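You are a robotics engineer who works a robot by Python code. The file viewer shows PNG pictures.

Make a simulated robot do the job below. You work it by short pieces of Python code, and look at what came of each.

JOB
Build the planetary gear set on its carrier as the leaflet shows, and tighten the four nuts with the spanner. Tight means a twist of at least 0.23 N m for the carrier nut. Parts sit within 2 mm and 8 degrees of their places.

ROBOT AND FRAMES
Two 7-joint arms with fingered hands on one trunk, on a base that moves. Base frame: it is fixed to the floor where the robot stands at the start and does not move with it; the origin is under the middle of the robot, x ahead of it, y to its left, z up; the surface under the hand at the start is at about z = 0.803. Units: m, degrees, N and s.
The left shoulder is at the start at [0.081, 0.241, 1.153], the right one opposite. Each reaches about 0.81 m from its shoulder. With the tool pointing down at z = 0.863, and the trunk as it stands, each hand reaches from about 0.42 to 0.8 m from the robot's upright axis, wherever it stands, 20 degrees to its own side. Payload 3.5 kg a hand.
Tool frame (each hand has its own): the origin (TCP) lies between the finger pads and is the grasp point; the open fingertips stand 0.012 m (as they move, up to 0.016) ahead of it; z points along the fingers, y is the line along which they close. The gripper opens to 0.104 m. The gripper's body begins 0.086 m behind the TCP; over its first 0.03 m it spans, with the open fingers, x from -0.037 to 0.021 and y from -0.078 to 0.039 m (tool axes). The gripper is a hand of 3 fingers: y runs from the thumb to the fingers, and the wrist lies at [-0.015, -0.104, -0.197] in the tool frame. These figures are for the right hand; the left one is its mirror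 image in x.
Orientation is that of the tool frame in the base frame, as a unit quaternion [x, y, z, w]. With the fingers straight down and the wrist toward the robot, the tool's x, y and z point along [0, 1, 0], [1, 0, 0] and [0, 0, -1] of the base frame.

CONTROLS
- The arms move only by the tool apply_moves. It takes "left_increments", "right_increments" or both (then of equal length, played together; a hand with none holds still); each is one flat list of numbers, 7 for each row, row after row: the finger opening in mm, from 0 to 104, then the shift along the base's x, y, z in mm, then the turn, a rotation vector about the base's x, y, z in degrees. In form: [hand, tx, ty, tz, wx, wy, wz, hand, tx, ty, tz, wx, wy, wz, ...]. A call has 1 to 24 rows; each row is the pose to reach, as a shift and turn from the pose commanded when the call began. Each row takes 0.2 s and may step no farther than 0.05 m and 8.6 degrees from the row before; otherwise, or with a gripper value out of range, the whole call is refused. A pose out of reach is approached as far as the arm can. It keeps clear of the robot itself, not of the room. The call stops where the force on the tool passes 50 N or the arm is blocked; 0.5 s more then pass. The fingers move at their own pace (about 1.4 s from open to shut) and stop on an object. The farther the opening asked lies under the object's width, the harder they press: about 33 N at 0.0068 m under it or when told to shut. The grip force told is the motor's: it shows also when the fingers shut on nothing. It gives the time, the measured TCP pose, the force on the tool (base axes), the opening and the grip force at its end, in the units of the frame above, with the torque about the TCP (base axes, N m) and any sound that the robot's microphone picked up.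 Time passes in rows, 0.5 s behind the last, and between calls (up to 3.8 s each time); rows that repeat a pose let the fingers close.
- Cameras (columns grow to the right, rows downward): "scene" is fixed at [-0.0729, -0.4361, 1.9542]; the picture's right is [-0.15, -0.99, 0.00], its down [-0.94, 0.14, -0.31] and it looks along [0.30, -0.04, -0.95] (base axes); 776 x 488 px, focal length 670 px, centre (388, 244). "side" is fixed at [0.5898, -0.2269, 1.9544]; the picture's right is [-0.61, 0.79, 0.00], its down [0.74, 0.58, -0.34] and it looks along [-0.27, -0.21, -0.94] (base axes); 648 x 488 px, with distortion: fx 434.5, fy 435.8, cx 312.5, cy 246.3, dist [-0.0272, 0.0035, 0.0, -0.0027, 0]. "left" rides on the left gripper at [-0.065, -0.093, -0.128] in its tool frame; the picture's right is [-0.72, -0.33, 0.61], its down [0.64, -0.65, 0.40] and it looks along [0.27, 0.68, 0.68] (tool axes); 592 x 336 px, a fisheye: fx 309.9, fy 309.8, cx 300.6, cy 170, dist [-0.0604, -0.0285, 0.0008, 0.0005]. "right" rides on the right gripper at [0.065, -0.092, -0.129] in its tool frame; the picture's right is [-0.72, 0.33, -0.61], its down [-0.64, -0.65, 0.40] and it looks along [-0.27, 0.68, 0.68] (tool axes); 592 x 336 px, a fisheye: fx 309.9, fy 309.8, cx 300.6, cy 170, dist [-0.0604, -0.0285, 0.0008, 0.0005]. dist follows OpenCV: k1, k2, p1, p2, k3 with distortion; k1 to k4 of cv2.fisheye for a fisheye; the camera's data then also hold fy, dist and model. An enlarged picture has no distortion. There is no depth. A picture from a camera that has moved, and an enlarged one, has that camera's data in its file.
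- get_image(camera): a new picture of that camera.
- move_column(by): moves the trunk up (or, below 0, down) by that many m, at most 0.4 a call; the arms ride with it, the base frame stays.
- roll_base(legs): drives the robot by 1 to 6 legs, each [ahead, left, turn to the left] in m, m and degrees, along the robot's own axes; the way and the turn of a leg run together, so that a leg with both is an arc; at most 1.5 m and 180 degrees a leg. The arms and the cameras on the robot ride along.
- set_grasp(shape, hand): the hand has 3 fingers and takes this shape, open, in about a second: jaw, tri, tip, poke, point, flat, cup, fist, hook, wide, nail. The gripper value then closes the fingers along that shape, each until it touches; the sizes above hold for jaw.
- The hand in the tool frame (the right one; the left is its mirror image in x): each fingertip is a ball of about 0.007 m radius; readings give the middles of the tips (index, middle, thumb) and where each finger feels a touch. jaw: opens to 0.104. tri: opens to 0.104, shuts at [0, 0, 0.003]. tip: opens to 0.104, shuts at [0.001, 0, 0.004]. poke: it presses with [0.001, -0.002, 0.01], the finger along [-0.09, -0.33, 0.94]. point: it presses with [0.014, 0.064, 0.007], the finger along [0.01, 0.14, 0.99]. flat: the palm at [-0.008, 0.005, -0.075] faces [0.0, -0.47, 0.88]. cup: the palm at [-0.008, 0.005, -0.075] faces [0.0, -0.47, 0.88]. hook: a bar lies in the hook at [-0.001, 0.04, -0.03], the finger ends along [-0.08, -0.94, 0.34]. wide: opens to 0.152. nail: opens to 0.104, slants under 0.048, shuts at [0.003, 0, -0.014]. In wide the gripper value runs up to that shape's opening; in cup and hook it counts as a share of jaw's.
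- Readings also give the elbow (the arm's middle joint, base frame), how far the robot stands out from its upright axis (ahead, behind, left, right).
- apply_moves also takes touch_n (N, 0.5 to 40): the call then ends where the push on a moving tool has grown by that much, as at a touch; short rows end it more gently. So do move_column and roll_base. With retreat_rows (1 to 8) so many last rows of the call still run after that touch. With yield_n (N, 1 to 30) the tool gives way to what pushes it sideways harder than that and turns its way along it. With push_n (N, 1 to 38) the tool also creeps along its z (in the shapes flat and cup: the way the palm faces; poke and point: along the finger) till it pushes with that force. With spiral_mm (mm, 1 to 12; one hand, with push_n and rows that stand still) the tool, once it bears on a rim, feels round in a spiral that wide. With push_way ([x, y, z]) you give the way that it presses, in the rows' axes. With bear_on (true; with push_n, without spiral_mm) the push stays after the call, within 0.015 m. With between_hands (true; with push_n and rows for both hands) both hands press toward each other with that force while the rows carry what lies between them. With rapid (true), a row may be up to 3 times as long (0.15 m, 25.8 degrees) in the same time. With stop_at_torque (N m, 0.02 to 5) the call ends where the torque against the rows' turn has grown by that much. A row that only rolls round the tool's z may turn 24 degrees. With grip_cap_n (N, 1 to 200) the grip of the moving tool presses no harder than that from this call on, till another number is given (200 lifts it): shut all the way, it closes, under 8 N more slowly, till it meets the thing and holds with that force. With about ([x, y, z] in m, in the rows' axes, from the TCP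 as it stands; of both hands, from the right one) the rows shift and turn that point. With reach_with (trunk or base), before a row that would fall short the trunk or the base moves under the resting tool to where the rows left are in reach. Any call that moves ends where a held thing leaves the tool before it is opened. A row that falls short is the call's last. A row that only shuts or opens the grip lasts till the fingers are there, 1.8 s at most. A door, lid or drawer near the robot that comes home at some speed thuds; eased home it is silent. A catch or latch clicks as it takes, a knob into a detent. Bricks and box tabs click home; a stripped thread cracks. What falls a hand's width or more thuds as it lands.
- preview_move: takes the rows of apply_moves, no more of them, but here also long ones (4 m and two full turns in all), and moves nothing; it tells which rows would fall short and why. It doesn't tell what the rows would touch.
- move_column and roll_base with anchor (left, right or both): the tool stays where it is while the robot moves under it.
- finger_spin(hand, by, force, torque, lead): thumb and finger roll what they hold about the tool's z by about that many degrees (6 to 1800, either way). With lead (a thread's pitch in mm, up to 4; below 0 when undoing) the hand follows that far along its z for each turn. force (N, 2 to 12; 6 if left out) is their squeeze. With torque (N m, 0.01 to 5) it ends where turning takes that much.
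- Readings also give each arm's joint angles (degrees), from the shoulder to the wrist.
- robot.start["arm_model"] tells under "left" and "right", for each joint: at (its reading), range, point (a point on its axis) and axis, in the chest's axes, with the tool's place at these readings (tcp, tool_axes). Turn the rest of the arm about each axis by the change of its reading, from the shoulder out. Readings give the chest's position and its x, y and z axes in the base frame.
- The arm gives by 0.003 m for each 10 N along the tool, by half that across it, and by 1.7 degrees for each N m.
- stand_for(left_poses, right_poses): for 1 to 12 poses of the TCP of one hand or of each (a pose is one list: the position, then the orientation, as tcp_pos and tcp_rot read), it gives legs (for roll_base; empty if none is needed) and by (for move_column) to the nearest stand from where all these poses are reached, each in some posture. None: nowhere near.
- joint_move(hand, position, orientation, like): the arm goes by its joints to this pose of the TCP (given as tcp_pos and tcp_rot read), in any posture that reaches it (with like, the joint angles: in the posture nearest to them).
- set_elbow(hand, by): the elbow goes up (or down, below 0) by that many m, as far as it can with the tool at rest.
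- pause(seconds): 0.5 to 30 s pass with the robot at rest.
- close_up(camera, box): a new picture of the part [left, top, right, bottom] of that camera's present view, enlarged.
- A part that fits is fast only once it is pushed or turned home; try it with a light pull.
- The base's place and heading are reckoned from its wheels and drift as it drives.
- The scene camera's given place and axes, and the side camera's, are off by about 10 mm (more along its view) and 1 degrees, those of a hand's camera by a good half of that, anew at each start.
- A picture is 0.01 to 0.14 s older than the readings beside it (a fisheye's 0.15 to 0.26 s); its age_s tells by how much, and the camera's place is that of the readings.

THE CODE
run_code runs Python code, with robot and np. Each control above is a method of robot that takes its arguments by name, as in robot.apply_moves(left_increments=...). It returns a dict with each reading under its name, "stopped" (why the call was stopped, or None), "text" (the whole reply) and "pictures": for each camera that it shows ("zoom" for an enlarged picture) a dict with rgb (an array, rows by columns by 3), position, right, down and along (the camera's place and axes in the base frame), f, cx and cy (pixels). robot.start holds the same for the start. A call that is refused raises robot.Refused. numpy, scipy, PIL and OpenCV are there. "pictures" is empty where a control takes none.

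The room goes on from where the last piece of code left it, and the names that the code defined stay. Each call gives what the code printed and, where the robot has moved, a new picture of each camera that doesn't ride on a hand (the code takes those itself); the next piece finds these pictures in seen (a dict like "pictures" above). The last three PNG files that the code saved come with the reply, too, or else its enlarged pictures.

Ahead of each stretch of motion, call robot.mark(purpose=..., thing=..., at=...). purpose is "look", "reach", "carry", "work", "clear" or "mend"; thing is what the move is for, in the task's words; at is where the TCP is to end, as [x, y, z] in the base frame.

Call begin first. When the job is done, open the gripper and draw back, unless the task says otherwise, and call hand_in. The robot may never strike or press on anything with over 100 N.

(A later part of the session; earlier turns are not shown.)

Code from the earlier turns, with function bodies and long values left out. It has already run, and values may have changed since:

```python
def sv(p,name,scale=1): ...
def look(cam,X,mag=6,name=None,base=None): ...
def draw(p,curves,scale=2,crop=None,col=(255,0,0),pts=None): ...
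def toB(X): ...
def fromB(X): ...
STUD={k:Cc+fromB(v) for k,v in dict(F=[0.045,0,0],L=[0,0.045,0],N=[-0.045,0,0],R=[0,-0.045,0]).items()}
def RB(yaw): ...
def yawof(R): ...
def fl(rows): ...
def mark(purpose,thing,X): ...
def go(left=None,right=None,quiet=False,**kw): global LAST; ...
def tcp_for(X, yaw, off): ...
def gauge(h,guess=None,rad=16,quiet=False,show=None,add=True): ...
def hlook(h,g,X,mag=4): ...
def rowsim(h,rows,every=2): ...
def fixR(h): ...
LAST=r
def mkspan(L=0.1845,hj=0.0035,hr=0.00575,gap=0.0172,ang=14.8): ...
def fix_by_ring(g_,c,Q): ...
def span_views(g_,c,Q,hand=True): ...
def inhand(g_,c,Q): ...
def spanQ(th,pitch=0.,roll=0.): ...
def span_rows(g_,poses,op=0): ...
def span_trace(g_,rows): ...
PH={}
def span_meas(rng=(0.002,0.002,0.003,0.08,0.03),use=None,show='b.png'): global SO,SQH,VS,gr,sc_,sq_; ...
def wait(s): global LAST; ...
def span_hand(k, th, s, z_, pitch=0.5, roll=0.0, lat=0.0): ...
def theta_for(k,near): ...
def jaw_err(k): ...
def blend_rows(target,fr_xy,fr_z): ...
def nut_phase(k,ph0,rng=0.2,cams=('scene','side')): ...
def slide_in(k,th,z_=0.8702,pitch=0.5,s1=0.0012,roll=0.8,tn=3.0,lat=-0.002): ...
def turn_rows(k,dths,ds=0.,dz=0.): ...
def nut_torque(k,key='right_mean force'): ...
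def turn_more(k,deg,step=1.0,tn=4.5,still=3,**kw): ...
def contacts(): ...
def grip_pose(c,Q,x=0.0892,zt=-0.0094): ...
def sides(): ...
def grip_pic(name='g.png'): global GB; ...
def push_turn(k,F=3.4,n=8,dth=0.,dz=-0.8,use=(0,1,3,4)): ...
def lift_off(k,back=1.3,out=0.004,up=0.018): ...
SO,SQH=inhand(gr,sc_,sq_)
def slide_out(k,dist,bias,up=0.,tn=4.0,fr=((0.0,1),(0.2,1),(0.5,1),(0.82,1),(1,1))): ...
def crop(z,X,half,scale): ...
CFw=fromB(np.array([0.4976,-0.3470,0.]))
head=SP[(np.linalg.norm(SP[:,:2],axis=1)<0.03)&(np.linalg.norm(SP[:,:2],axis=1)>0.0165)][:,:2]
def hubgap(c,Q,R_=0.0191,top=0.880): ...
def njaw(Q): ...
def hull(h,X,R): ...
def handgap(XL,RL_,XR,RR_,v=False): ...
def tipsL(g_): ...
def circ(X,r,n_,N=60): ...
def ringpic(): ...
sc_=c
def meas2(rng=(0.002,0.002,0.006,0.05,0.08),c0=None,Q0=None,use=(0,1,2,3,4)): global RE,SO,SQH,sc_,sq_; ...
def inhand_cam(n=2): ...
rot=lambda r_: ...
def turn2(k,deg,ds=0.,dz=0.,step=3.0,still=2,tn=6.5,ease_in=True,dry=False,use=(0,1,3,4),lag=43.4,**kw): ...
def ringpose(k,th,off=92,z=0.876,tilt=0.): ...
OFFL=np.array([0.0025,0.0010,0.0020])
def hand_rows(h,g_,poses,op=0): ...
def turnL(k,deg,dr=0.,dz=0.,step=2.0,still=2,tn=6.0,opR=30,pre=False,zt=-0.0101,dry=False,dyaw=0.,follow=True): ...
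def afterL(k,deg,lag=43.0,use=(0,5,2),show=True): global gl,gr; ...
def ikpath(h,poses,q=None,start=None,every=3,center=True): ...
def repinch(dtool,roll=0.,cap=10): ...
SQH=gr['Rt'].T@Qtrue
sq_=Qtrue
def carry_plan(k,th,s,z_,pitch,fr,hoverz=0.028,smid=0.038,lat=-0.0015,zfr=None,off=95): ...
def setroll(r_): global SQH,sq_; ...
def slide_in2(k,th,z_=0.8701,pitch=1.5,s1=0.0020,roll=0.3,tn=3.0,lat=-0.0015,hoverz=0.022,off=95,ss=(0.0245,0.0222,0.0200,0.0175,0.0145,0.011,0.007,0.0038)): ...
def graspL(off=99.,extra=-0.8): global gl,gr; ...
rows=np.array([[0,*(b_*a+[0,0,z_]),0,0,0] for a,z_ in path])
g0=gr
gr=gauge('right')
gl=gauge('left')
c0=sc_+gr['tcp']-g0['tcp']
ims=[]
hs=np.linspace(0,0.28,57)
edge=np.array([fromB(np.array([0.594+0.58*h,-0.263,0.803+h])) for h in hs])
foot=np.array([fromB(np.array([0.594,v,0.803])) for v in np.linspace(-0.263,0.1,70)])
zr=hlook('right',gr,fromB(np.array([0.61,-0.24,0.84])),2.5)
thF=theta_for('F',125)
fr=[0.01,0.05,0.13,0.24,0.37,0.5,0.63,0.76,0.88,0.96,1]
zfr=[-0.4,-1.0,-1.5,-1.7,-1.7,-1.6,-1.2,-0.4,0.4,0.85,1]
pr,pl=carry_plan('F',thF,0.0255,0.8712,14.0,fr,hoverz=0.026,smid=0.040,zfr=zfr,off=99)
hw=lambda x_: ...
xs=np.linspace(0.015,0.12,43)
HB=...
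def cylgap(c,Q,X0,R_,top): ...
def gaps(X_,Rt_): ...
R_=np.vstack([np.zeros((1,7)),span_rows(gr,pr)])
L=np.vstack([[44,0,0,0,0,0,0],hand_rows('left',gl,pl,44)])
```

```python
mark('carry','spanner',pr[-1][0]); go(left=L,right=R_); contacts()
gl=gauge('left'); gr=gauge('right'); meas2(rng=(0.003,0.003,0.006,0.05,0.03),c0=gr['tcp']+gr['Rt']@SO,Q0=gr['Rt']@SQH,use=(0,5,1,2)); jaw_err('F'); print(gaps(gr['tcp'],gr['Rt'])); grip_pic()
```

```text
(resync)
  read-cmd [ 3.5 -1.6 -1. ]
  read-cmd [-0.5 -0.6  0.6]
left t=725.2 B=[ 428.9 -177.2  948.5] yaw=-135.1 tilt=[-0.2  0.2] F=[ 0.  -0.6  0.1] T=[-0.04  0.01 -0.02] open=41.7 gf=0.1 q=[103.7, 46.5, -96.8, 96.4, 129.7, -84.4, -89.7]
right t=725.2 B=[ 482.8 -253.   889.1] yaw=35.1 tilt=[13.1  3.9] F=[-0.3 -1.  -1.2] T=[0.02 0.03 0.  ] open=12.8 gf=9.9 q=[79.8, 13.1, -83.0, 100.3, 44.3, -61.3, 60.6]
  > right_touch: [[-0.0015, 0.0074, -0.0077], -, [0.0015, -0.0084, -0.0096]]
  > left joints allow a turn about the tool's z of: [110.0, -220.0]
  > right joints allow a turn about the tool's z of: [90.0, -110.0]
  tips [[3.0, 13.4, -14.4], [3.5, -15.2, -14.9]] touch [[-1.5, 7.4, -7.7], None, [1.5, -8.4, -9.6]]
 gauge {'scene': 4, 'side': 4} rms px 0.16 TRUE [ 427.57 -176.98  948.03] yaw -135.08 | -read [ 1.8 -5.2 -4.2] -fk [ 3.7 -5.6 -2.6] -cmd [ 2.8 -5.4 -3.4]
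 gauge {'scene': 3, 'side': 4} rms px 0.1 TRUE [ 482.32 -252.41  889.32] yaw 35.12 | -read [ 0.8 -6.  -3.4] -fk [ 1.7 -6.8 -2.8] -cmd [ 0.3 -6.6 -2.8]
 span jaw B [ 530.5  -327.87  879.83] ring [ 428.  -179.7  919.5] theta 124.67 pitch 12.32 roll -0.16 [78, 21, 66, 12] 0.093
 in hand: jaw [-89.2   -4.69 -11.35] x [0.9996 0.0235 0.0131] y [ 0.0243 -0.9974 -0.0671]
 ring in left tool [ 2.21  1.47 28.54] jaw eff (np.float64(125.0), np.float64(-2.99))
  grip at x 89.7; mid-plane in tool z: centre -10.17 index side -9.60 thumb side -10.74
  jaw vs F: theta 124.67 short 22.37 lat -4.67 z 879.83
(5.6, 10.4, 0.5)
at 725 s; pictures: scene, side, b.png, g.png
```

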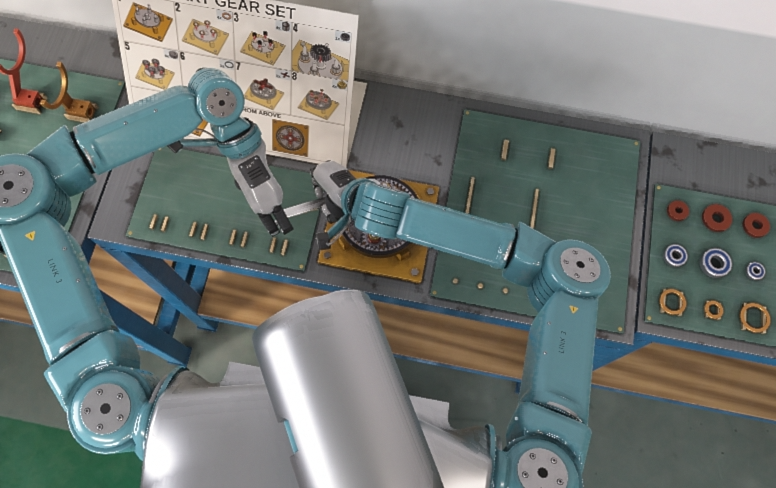

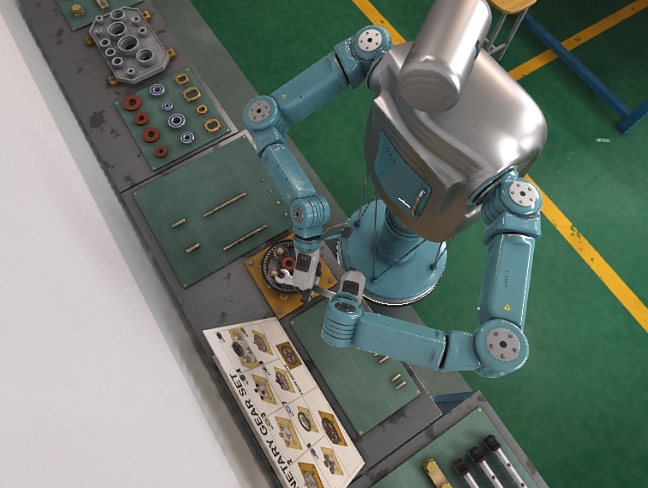

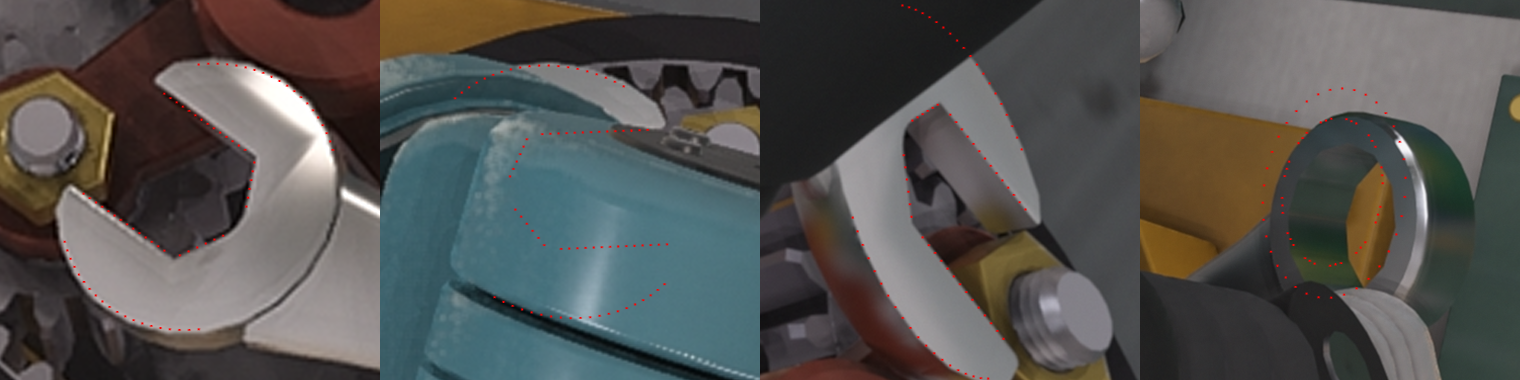

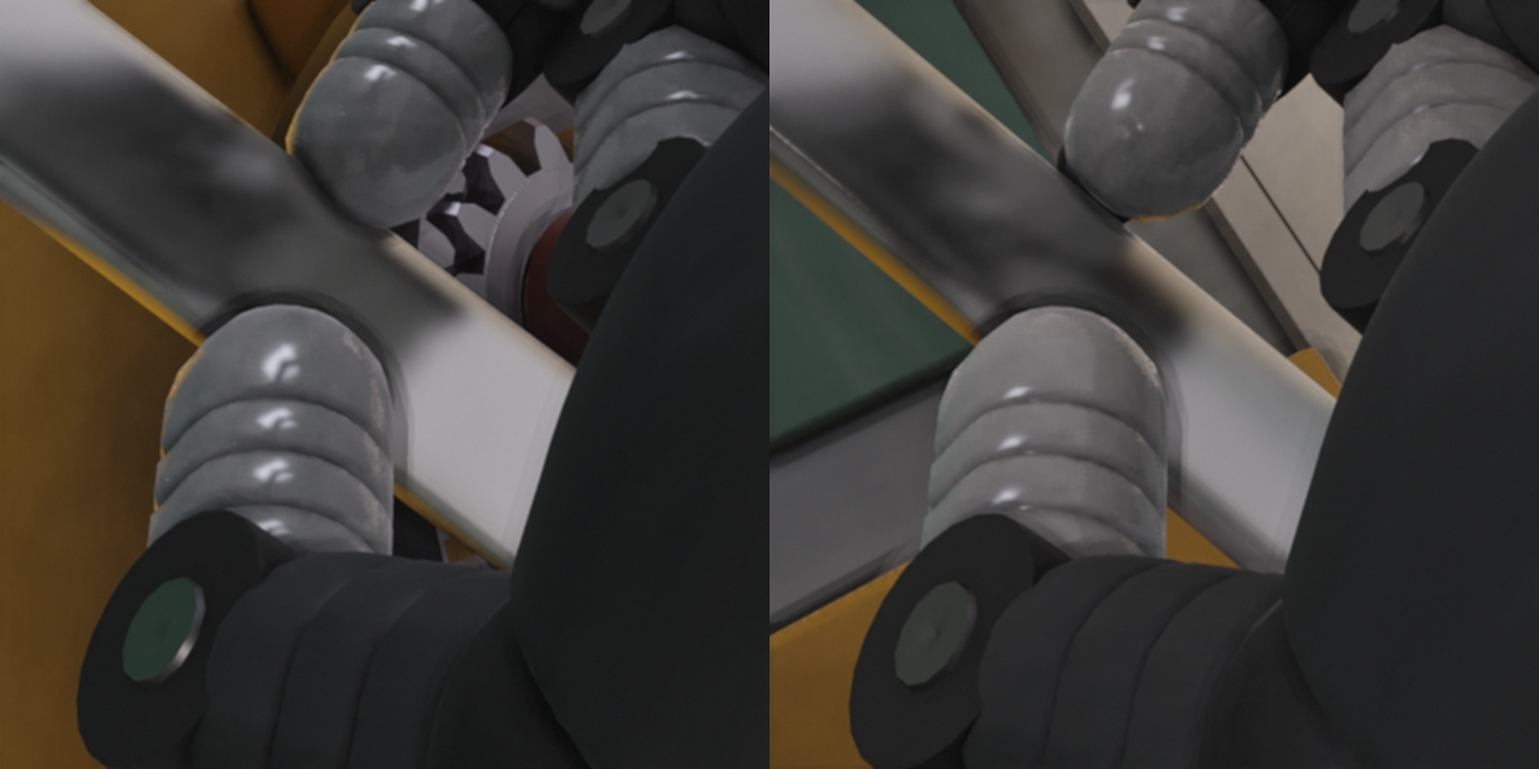

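```python
meas2(rng=(0.003,0.003,0.004,0.06,0.04),Q0=spanQ(124.0,12.0,-2.5),use=(0,1,2,3,4)); jaw_err('F'); print(gaps(gr['tcp'],gr['Rt']))
```

```text
span jaw B [ 530.37 -327.85  879.97] ring [ 430.2 -177.6  918. ] theta 123.68 pitch 11.80 roll 0.43 [76, 63, 14, 22, 3] 0.093
 in hand: jaw [-89.07  -4.78 -11.47] x [0.9989 0.0397 0.0235] y [ 0.0414 -0.9964 -0.0738]
 ring in left tool [ 2.33 -1.59 30.05] jaw eff (np.float64(124.1), np.float64(-3.43))
  grip at x 89.7; mid-plane in tool z: centre -9.36 index side -8.74 thumb side -9.99
  jaw vs F: theta 123.68 short 22.34 lat -5.18 z 879.97
(5.5, 10.3, 0.4)
at 725 s; pictures: b.png
```

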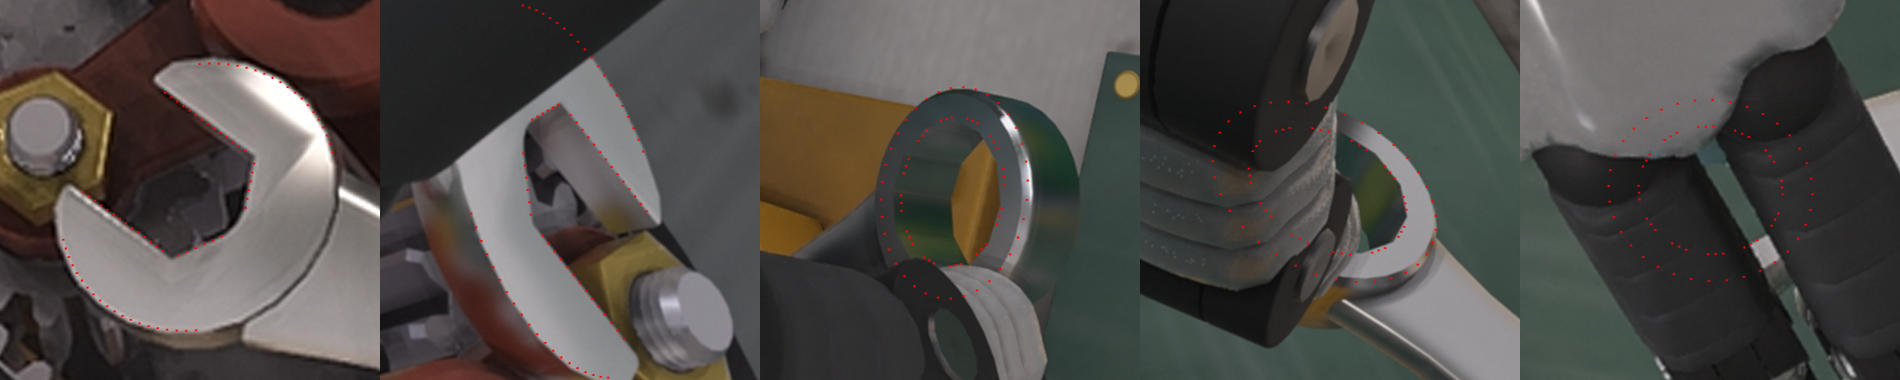

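```python
tg=span_hand('F',thF,0.0228,0.8712,14.0,0.3,-0.0010)
R_=blend_rows(tg,[0.35,0.8,0.97,1],[0.2,0.6,0.92,1]); print(np.round(R_[-1],1))
E_=tg[0]+tg[1]@(SO+SQH@[0.1845,0,0]); RLn=RB(thF+0.5+99-360); Lr=hand_rows('left',gl,[(tcp_for(E_,RLn,OFFL)+[0,0,0.024],RLn)],42)[0]
L=np.array([[42,*(Lr[1:]*f)] for f in(0.35,0.8,0.97,1)])
mark('reach','nut',tg[0]); go(left=L,right=R_); contacts()
gl=gauge('left'); gr=gauge('right'); meas2(rng=(0.002,0.002,0.003,0.04,0.04),c0=gr['tcp']+gr['Rt']@SO,Q0=gr['Rt']@SQH,use=(0,1,2,3,5)); jaw_err('F'); print(gaps(gr['tcp'],gr['Rt'])); grip_pic()
```

```text
[ 0.   1.1 -1.2 -0.6  2.5 -3.1  1.2]
  read-cmd [0.  1.2 1.1]
  read-cmd [-0.6 -0.5  2. ]
left t=726.2 B=[ 428.3 -177.7  946.8] yaw=-135.1 tilt=[ 0.3 -0.2] F=[ 0.3  0.1 -0.4] T=[0.01 0.01 0.01] open=41.4 gf=0.0 q=[103.8, 46.2, -96.9, 96.7, 129.1, -84.1, -89.2]
right t=726.2 B=[ 484.2 -253.7  889.9] yaw=36.1 tilt=[16.5  2.3] F=[ 0.5 -0.3 -1.8] T=[ 0.    0.   -0.01] open=12.8 gf=10.2 q=[77.8, 15.3, -82.6, 102.0, 41.3, -57.1, 60.5]
  > right_touch: [[-0.0007, 0.0083, -0.0078], -, [0.0005, -0.0093, -0.0088]]
  > left joints allow a turn about the tool's z of: [110.0, -220.0]
  > right joints allow a turn about the tool's z of: [110.0, -30.0]
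  tips [[3.0, 13.4, -14.4], [3.5, -15.2, -14.9]] touch [[-0.7, 8.3, -7.8], None, [0.5, -9.3, -8.8]]
 gauge {'scene': 4, 'side': 4} rms px 0.16 TRUE [ 427.89 -178.56  946.46] yaw -135.13 | -read [ 2.6 -6.3 -3.9] -fk [ 3.7 -6.  -3.1] -cmd [ 2.6 -5.1 -2.8]
 gauge {'scene': 3, 'side': 4} rms px 0.18 TRUE [ 484.51 -252.57  889.15] yaw 36.12 | -read [ 1.6 -5.5 -4.4] -fk [ 2.4 -7.1 -2.6] -cmd [ 1.1 -6.  -2.4]
 span jaw B [ 534.1  -326.42  877.46] ring [ 429.9 -180.3  920.3] theta 125.49 pitch 13.31 roll -2.86 [77, 64, 45, 34, 32] 0.102
 in hand: jaw [-88.77  -5.03 -12.02] x [0.9987 0.0423 0.0279] y [ 0.0443 -0.996  -0.0778]
 ring in left tool [ 2.7  -0.09 26.13] jaw eff (np.float64(125.24), np.float64(-0.63))
  grip at x 89.4; mid-plane in tool z: centre -9.53 index side -8.87 thumb side -10.19
  jaw vs F: theta 125.49 short 22.52 lat -0.47 z 877.46
(4.0, 8.4, 4.4)
at 726 s; pictures: scene, side, b.png, g.png
```

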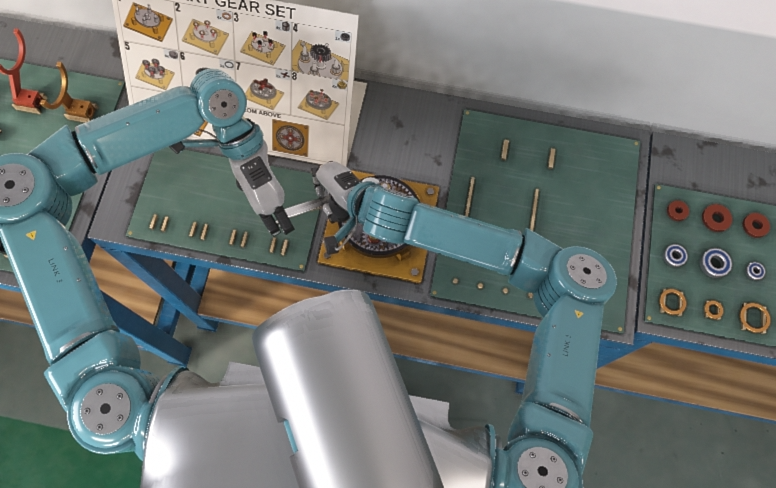

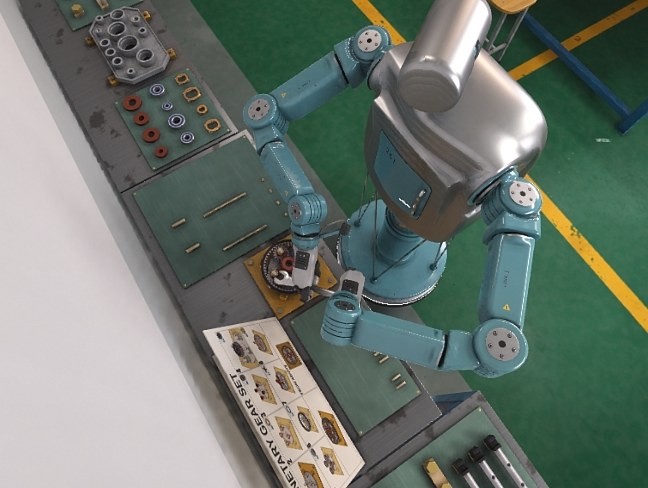

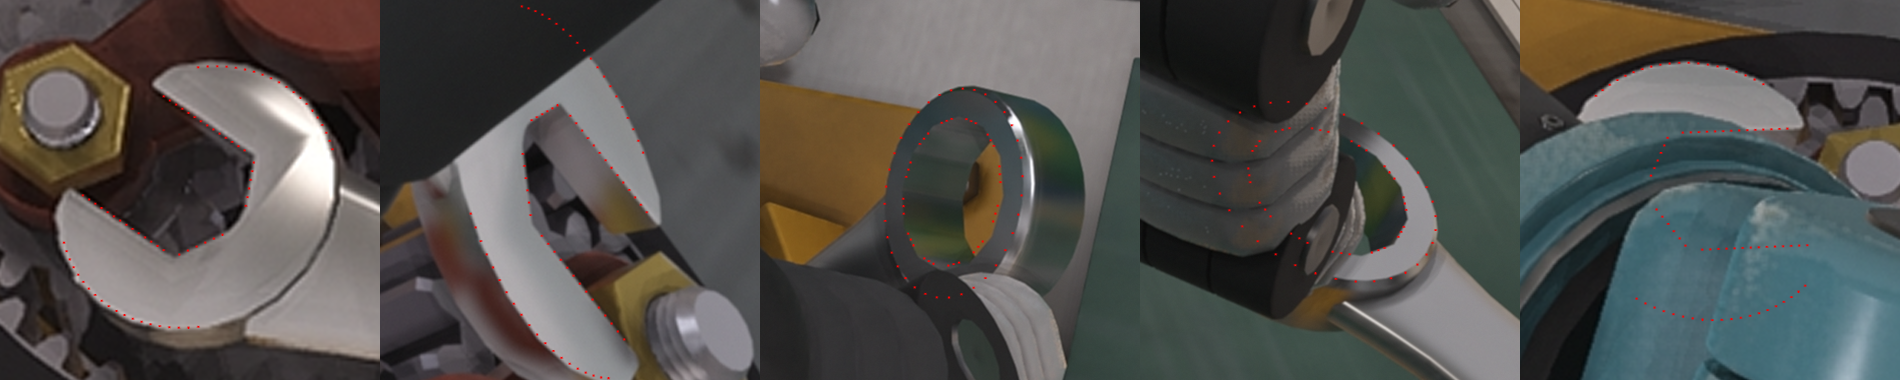

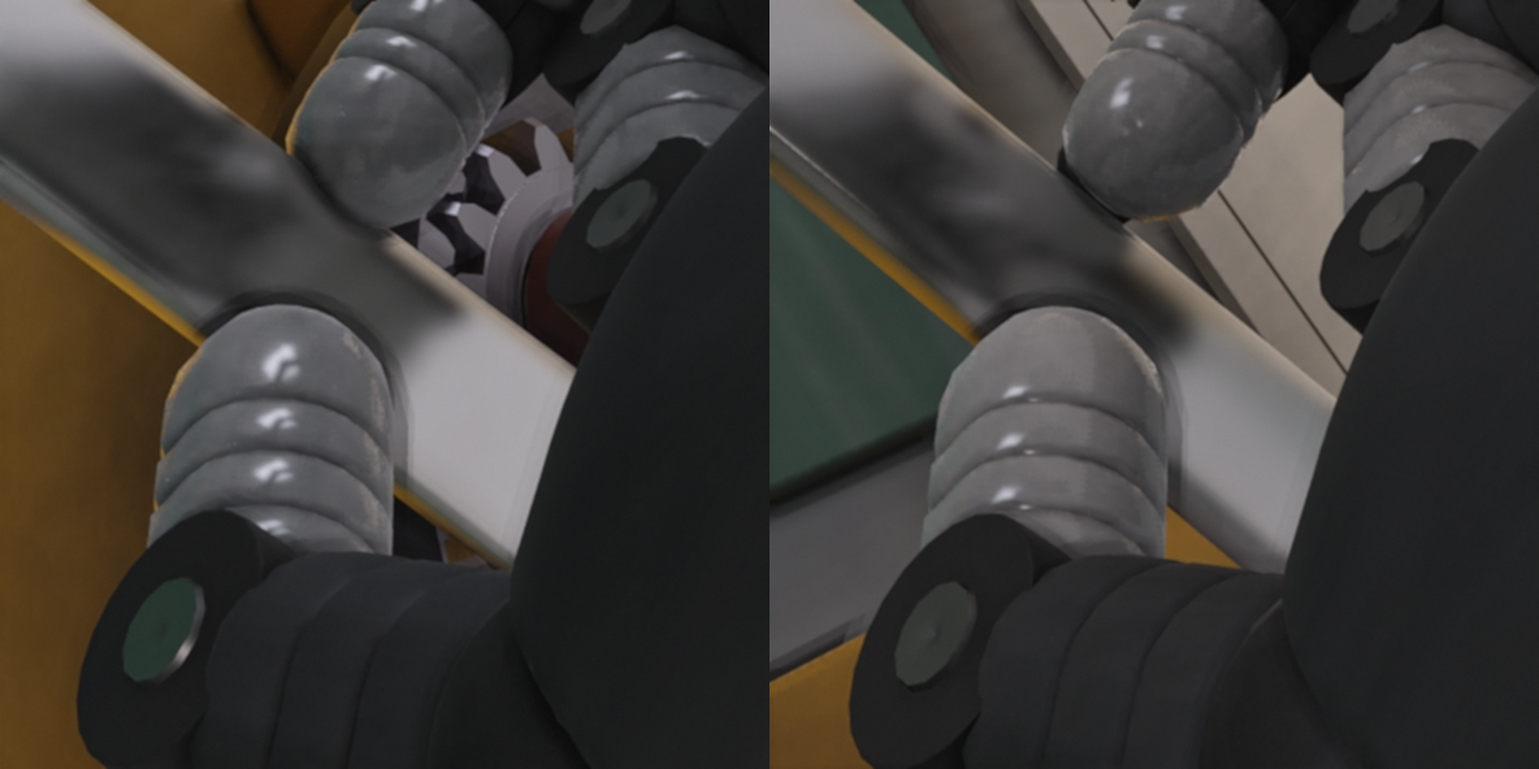

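```python
slide_in2('F',thF,z_=0.8710,pitch=14.0,s1=0.0020,roll=0.0,lat=-0.0013,hoverz=0.022,off=99.5,ss=(0.0215,0.0195,0.0172,0.0145,0.011,0.007,0.0038))
gl=gauge('left'); gr=gauge('right'); meas2(rng=(0.003,0.003,0.003,0.05,0.03),c0=gr['tcp']+gr['Rt']@SO,Q0=gr['Rt']@SQH,use=(0,1,2,3,5)); jaw_err('F'); print(gaps(gr['tcp'],gr['Rt'])); nut_phase('F',PH['F'],0.2,cams=('side',)); grip_pic()
```

```text
jaw vs F: theta 125.49 short 22.52 lat -0.47 z 877.46
  read-cmd [-1.5  2.2  1.2]
  read-cmd [-0.6  0.4  0.8]
left t=728.2 B=[ 434.8 -195.8  939. ] yaw=-135.2 tilt=[-0.3  0.3] F=[ 0.7 -0.3  0.1] T=[ 0.01 -0.02  0.02] open=41.4 gf=0.1 q=[102.2, 43.0, -96.4, 94.4, 128.9, -82.9, -88.9]
right t=728.2 B=[ 491.6 -272.1  882.9] yaw=36.1 tilt=[16.7  1.8] F=[-0.8  0.7 -0.4] T=[0.03 0.02 0.04] open=12.8 gf=9.6 q=[77.0, 18.8, -82.5, 103.0, 41.6, -54.9, 58.6]
  > right_touch: [[-0.0012, 0.0077, -0.0077], -, [0.0026, -0.009, -0.009]]
  > left joints allow a turn about the tool's z of: [110.0, -220.0]
  > right joints allow a turn about the tool's z of: [120.0, -30.0]
  tips [[3.0, 13.4, -14.4], [2.0, -15.5, -15.3]] touch [[-1.2, 7.7, -7.7], None, [2.6, -9.0, -9.0]]
 gauge {'scene': 4, 'side': 4} rms px 0.13 TRUE [ 434.24 -196.57  938.7 ] yaw -135.17 | -read [ 2.5 -6.4 -3.9] -fk [ 3.6 -5.8 -3.2] -cmd [ 1.  -4.2 -2.7]
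 gauge {'scene': 4, 'side': 4} rms px 0.13 TRUE [ 492.16 -271.54  882.6 ] yaw 36.1 | -read [ 1.9 -6.1 -3.9] -fk [ 2.  -6.4 -2.8] -cmd [ 1.3 -5.7 -3.1]
 span jaw B [ 542.01 -345.36  871.25] ring [ 437.5 -199.2  913.2] theta 125.58 pitch 13.02 roll -3.24 [74, 54, 46, 40, 29] 0.133
 in hand: jaw [-88.82  -4.83 -12.3 ] x [0.9986 0.0418 0.0322] y [ 0.0443 -0.9957 -0.0809]
 ring in left tool [ 4.13 -0.55 25.53] jaw eff (np.float64(125.25), np.float64(-0.18))
  grip at x 89.4; mid-plane in tool z: centre -9.42 index side -8.73 thumb side -10.10
  jaw vs F: theta 125.58 short 2.01 lat 0.24 z 871.25
(2.0, 6.6, 5.7)
 nut F [ 0.09  0.01 -6.14] phase 20.67 ([41], 0.136)
at 729 s; pictures: scene, side, b.png, g.png
```

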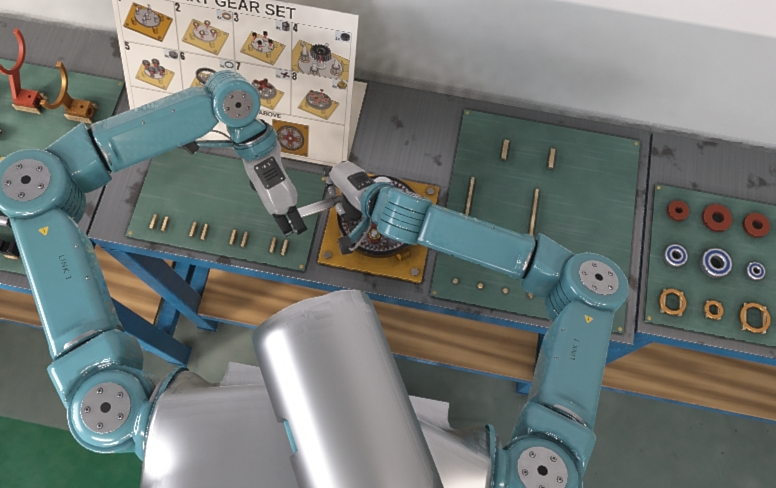

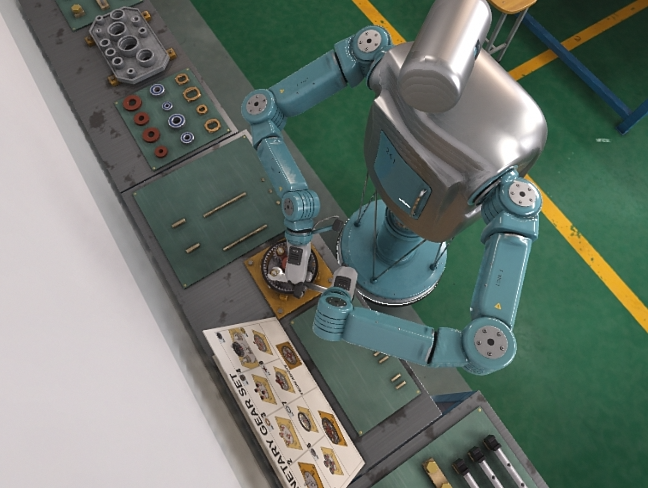

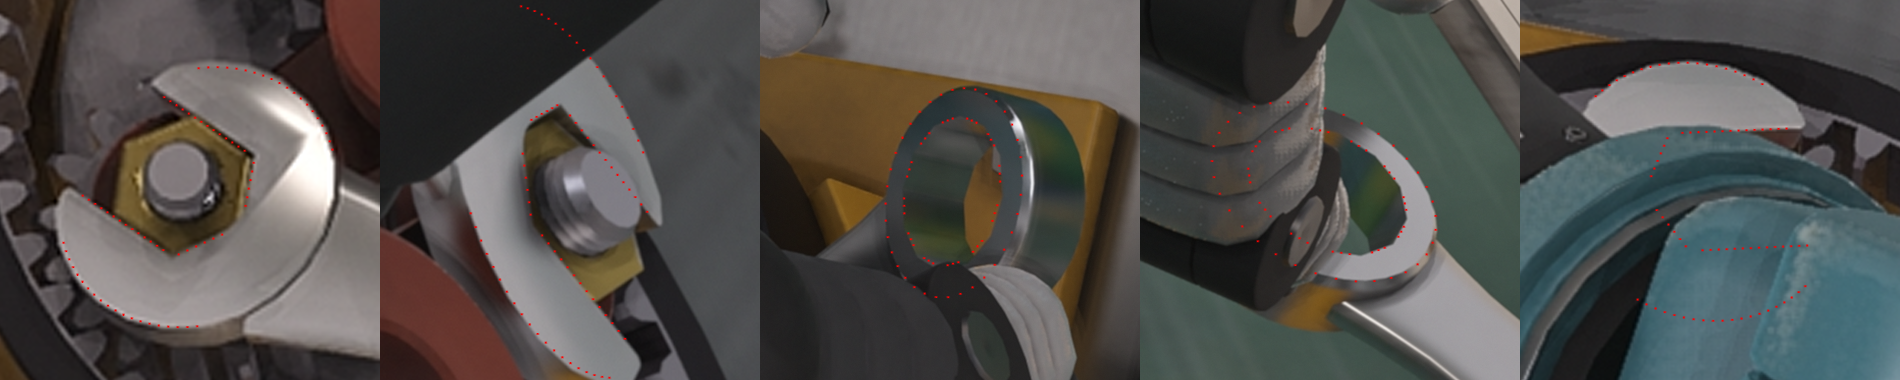

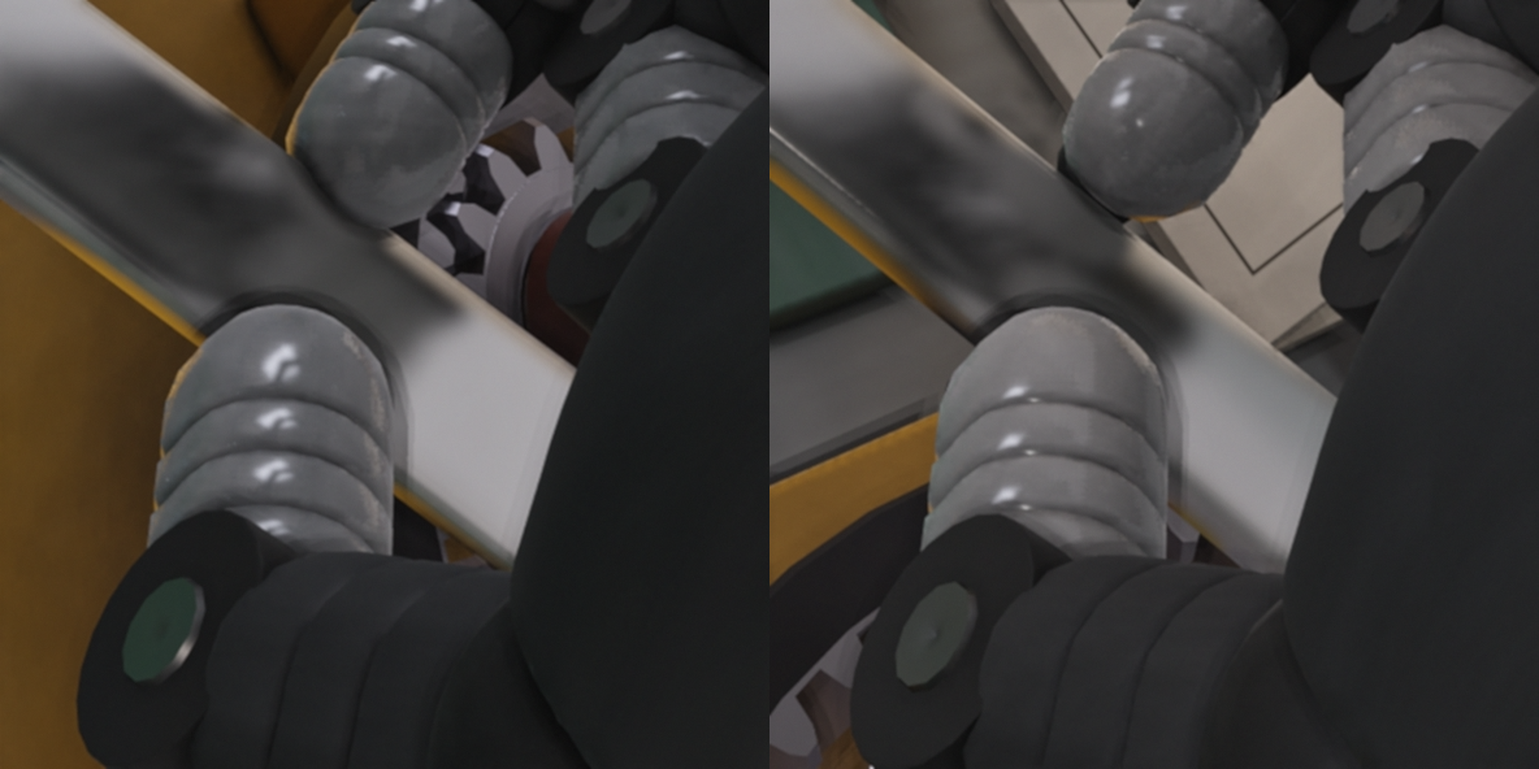

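```python
import inspect
gl=gauge('left'); gr=gauge('right')
meas2(rng=(0.001,0.001,0.002,0.02,0.03),use=(0,1,2,3,5)); jaw_err('F'); print(nut_phase('F',20.5,0.1))
print(np.round(toB(gl['tcp'])*1e3,1), np.round(toB(gr['tcp'])*1e3,1), OFFL, yawof(gl['Rt']))
print('roll', np.degrees(np.arcsin(sq_[2,1])), 'pitch', np.degrees(np.arcsin(sq_[2,0])))
p=robot.get_image(camera='side')['pictures']['side']; 
from PIL import Image
Image.fromarray(p['rgb']).resize((1296,976)).save('a.png')
```

```text
gauge {'scene': 4, 'side': 4} rms px 0.13 TRUE [ 434.24 -196.57  938.72] yaw -135.19 | -read [ 2.5 -6.3 -3.9] -fk [ 3.6 -5.8 -3.1] -cmd [ 1.  -4.2 -2.7]
 gauge {'scene': 4, 'side': 4} rms px 0.11 TRUE [ 492.15 -271.54  882.6 ] yaw 36.1 | -read [ 1.9 -6.1 -3.9] -fk [ 2.  -6.4 -2.8] -cmd [ 1.3 -5.7 -3.1]
 span jaw B [ 542.02 -345.36  871.19] ring [ 437.4 -199.3  913.2] theta 125.60 pitch 13.03 roll -3.37 [72, 56, 44, 41, 26] 0.114
 in hand: jaw [-88.84  -4.83 -12.25] x [0.9986 0.0415 0.032 ] y [ 0.0439 -0.9959 -0.0786]
 ring in left tool [ 4.15 -0.49 25.56] jaw eff (np.float64(125.24), np.float64(-0.06))
  grip at x 89.5; mid-plane in tool z: centre -9.39 index side -8.72 thumb side -10.05
  jaw vs F: theta 125.60 short 2.01 lat 0.25 z 871.19
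 nut F [ 0.19  0.32 -5.16] phase 19.96 ([14, 42], 0.152)
19.958194212456398
[ 434.2 -196.6  938.7] [ 492.2 -271.5  882.6] [0.0025 0.001  0.002 ] -135.18999138271778
roll -3.3760077009554843 pitch 13.149185029478767
at 729 s; pictures: b.png, a.png
```

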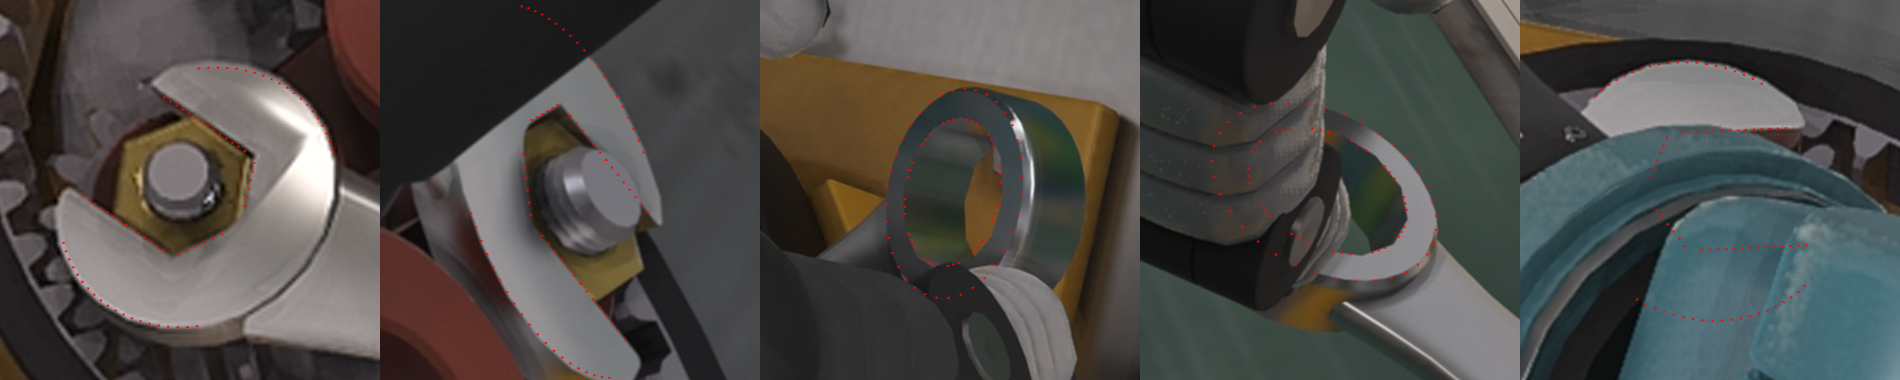

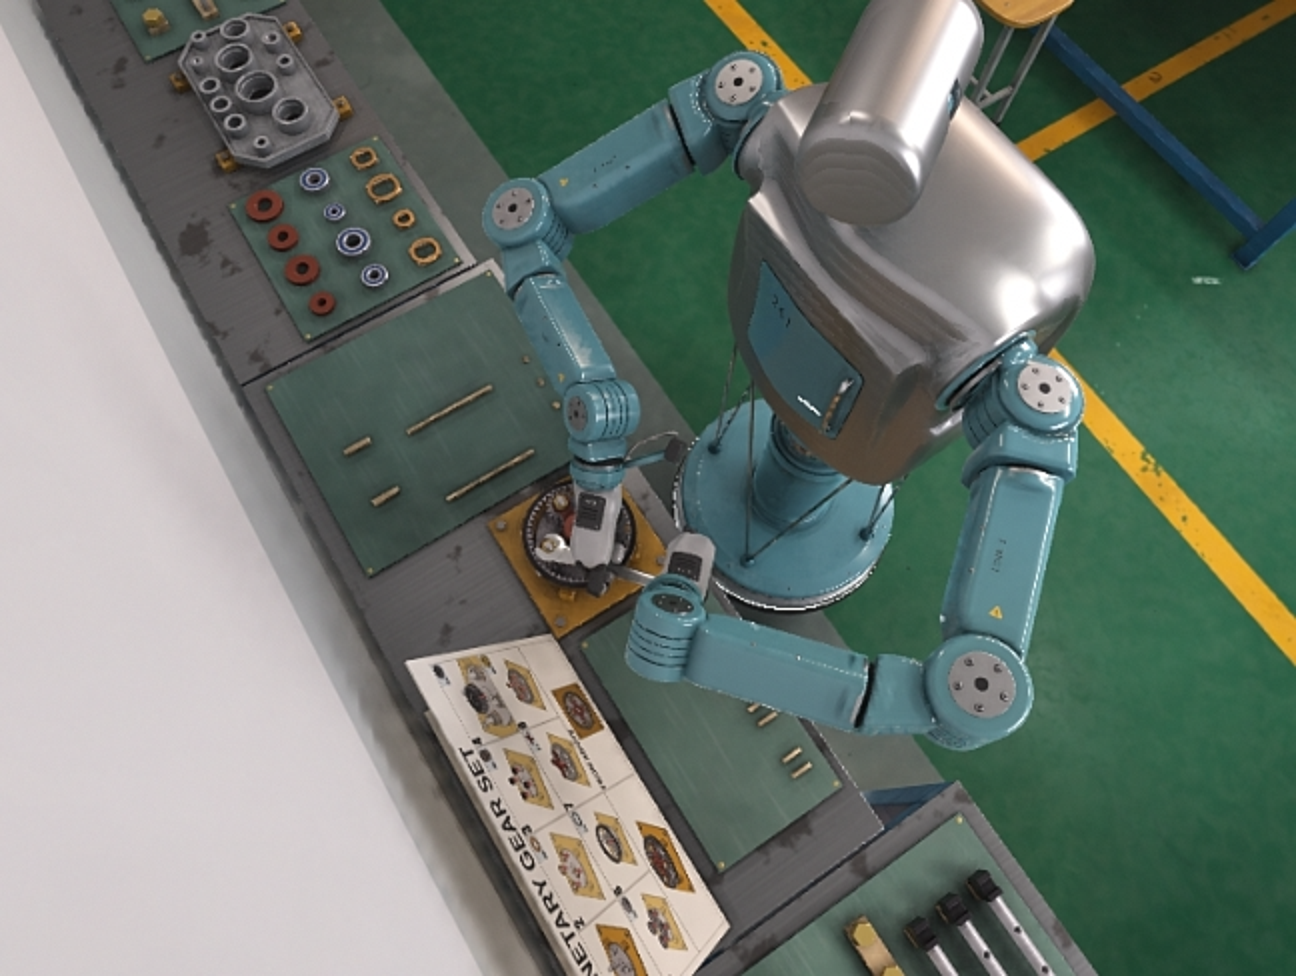

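```python
src=inspect.getsource(turnL).replace("spanQ(th,np.degrees(sq_[2,0]),-0.3)","sq_@Rot.from_euler('x',droll,degrees=True).as_matrix()").replace("follow=True):","follow=True,droll=0.):")
exec(src)
src=inspect.getsource(graspL).replace("use=(0,5,1,2)","use=(0,1,2,5)")
exec(src)
graspL(99.)
jaw_err('F')
```

```text
read-cmd [-1.2  0.8  1.9]
left t=730.8 B=[ 437.2 -197.4  915.3] yaw=-135.5 tilt=[-0.4  0.1] F=[ 1.2 -1.  -0.6] T=[ 0.03 -0.01  0.01] open=22.0 gf=6.0 q=[99.3, 42.0, -96.8, 93.0, 127.0, -81.6, -90.8]
  > left_touch: [[-0.0051, 0.013, 0.0026], [0.0083, 0.0143, 0.0022], [-0.0015, -0.0121, 0.002]]
  > right_touch: [[-0.001, 0.0086, -0.0091], -, [0.0016, -0.0108, -0.0093]]
  > left joints allow a turn about the tool's z of: [110.0, -220.0]
  tips [[4.1, 13.1, -15.4], [2.0, -15.5, -15.3]] touch [[-1.0, 8.6, -9.1], None, [1.6, -10.8, -9.3]]
[[-0.0064, 0.0174, 0.0041], [0.0111, 0.0176, 0.0036], [0.0003, -0.0179, 0.0028]] [-0.8, 1.2, -1.6]
 gauge {'scene': 4, 'side': 4} rms px 0.16 TRUE [ 436.92 -198.4   915.09] yaw -135.56 | -read [ 2.7 -6.6 -3.8] -fk [ 4.  -5.7 -2.7] -cmd [ 1.5 -5.8 -2. ]
 gauge {'scene': 3, 'side': 4} rms px 0.16 TRUE [ 492.26 -271.78  882.48] yaw 36.12 | -read [ 2.  -6.1 -4. ] -fk [ 2.3 -7.  -3. ] -cmd [ 1.4 -6.  -3.3]
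 span jaw B [ 541.91 -345.79  871.34] ring [ 437.2 -199.4  911.9] theta 125.60 pitch 12.61 roll -4.98 [78, 33, 49, 21] 0.154
 in hand: jaw [-88.81  -5.1  -12.43] x [0.9984 0.0408 0.0383] y [ 0.0426 -0.9979 -0.0492]
 ring in left tool [0.91 0.54 3.16] jaw eff (np.float64(124.86), np.float64(1.6))
  grip at x 89.4; mid-plane in tool z: centre -9.01 index side -8.59 thumb side -9.42
  jaw vs F: theta 125.60 short 1.64 lat -0.01 z 871.34
at 731 s; pictures: scene, side, b.png
```

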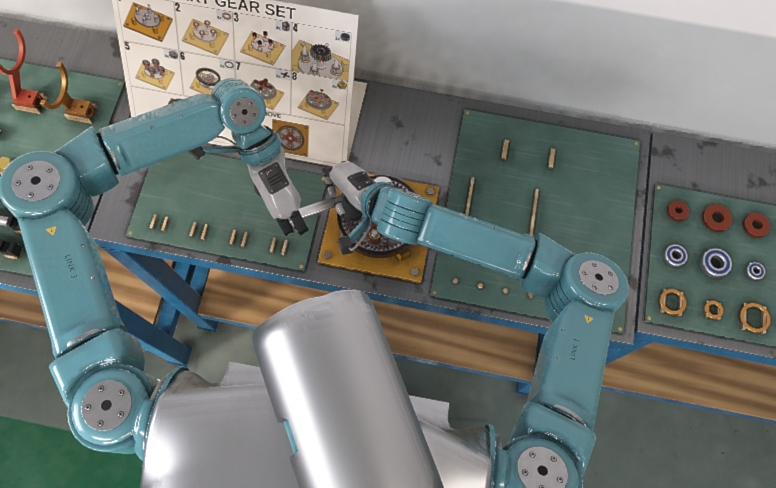

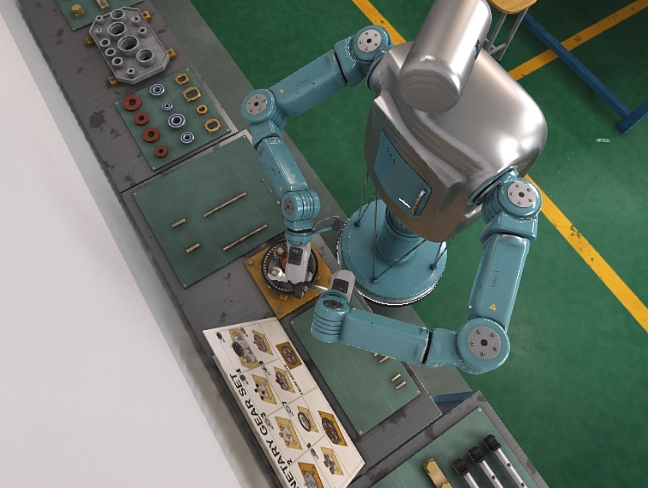

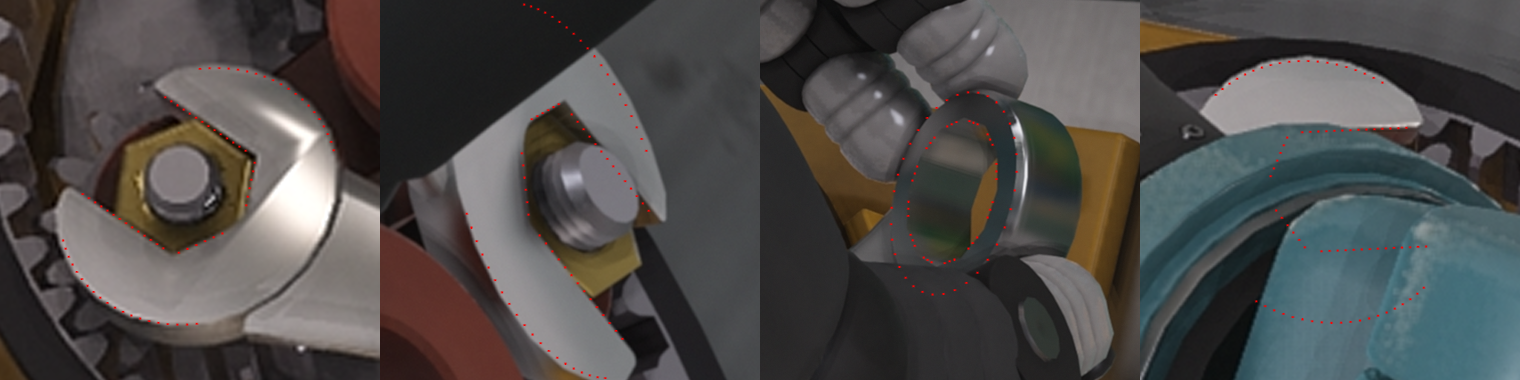

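```python
turnL('F',33,pre=True,dry=True,droll=1.3)
print(robot.start['arm_model']['left']['joints'] if 'joints' in robot.start['arm_model']['left'] else {k:(v['range'] if isinstance(v,dict) and 'range' in v else None) for k,v in robot.start['arm_model']['left'].items()})
```

```text
jaw vs F: theta 125.60 short 1.64 lat -0.01 z 871.34
   [ 99  42 -97  92 127 -82 -91] [0.32 0.06 1.15] 0.0
   [  99   38  -97   83  127  -90 -101] [0.33 0.05 1.15] 0.0
   [  99   31  -97   70  126  -99 -114] [0.35 0.01 1.15] 0.0
   [  99   22  -98   54  122 -108 -129] [ 0.37 -0.03  1.15] 0.0
   [  99   15  -99   41  119 -113 -141] [ 0.38 -0.06  1.14] 0.0
   [ 77  19 -82 103  42 -54  58] [ 0.36 -0.67  1.04] 0.0
   [ 79  14 -82  99  41 -64  66] [ 0.37 -0.64  1.05] 0.0
   [ 78  10 -82  96  36 -70  75] [ 0.37 -0.62  1.05] 0.0
   [ 78   6 -81  92  31 -76  83] [ 0.37 -0.6   1.05] 0.0
   [ 78   4 -81  90  29 -79  87] [ 0.37 -0.59  1.05] 0.0
21 rows: every row is in reach
left fingertips at the last pose, as now bent (base frame): [[0.432, -0.32, 0.914], [0.428, -0.337, 0.914], [0.466, -0.331, 0.915]]
right fingertips at the last pose, as now bent (base frame): [[0.434, -0.422, 0.902], [0.41, -0.438, 0.94], [0.407, -0.415, 0.9]]
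{'at': None, 'range': None, 'point': None, 'axis': None, 'slides': None, 'tcp': None, 'tool_axes': None}
at 731 s; pictures: scene, side
```

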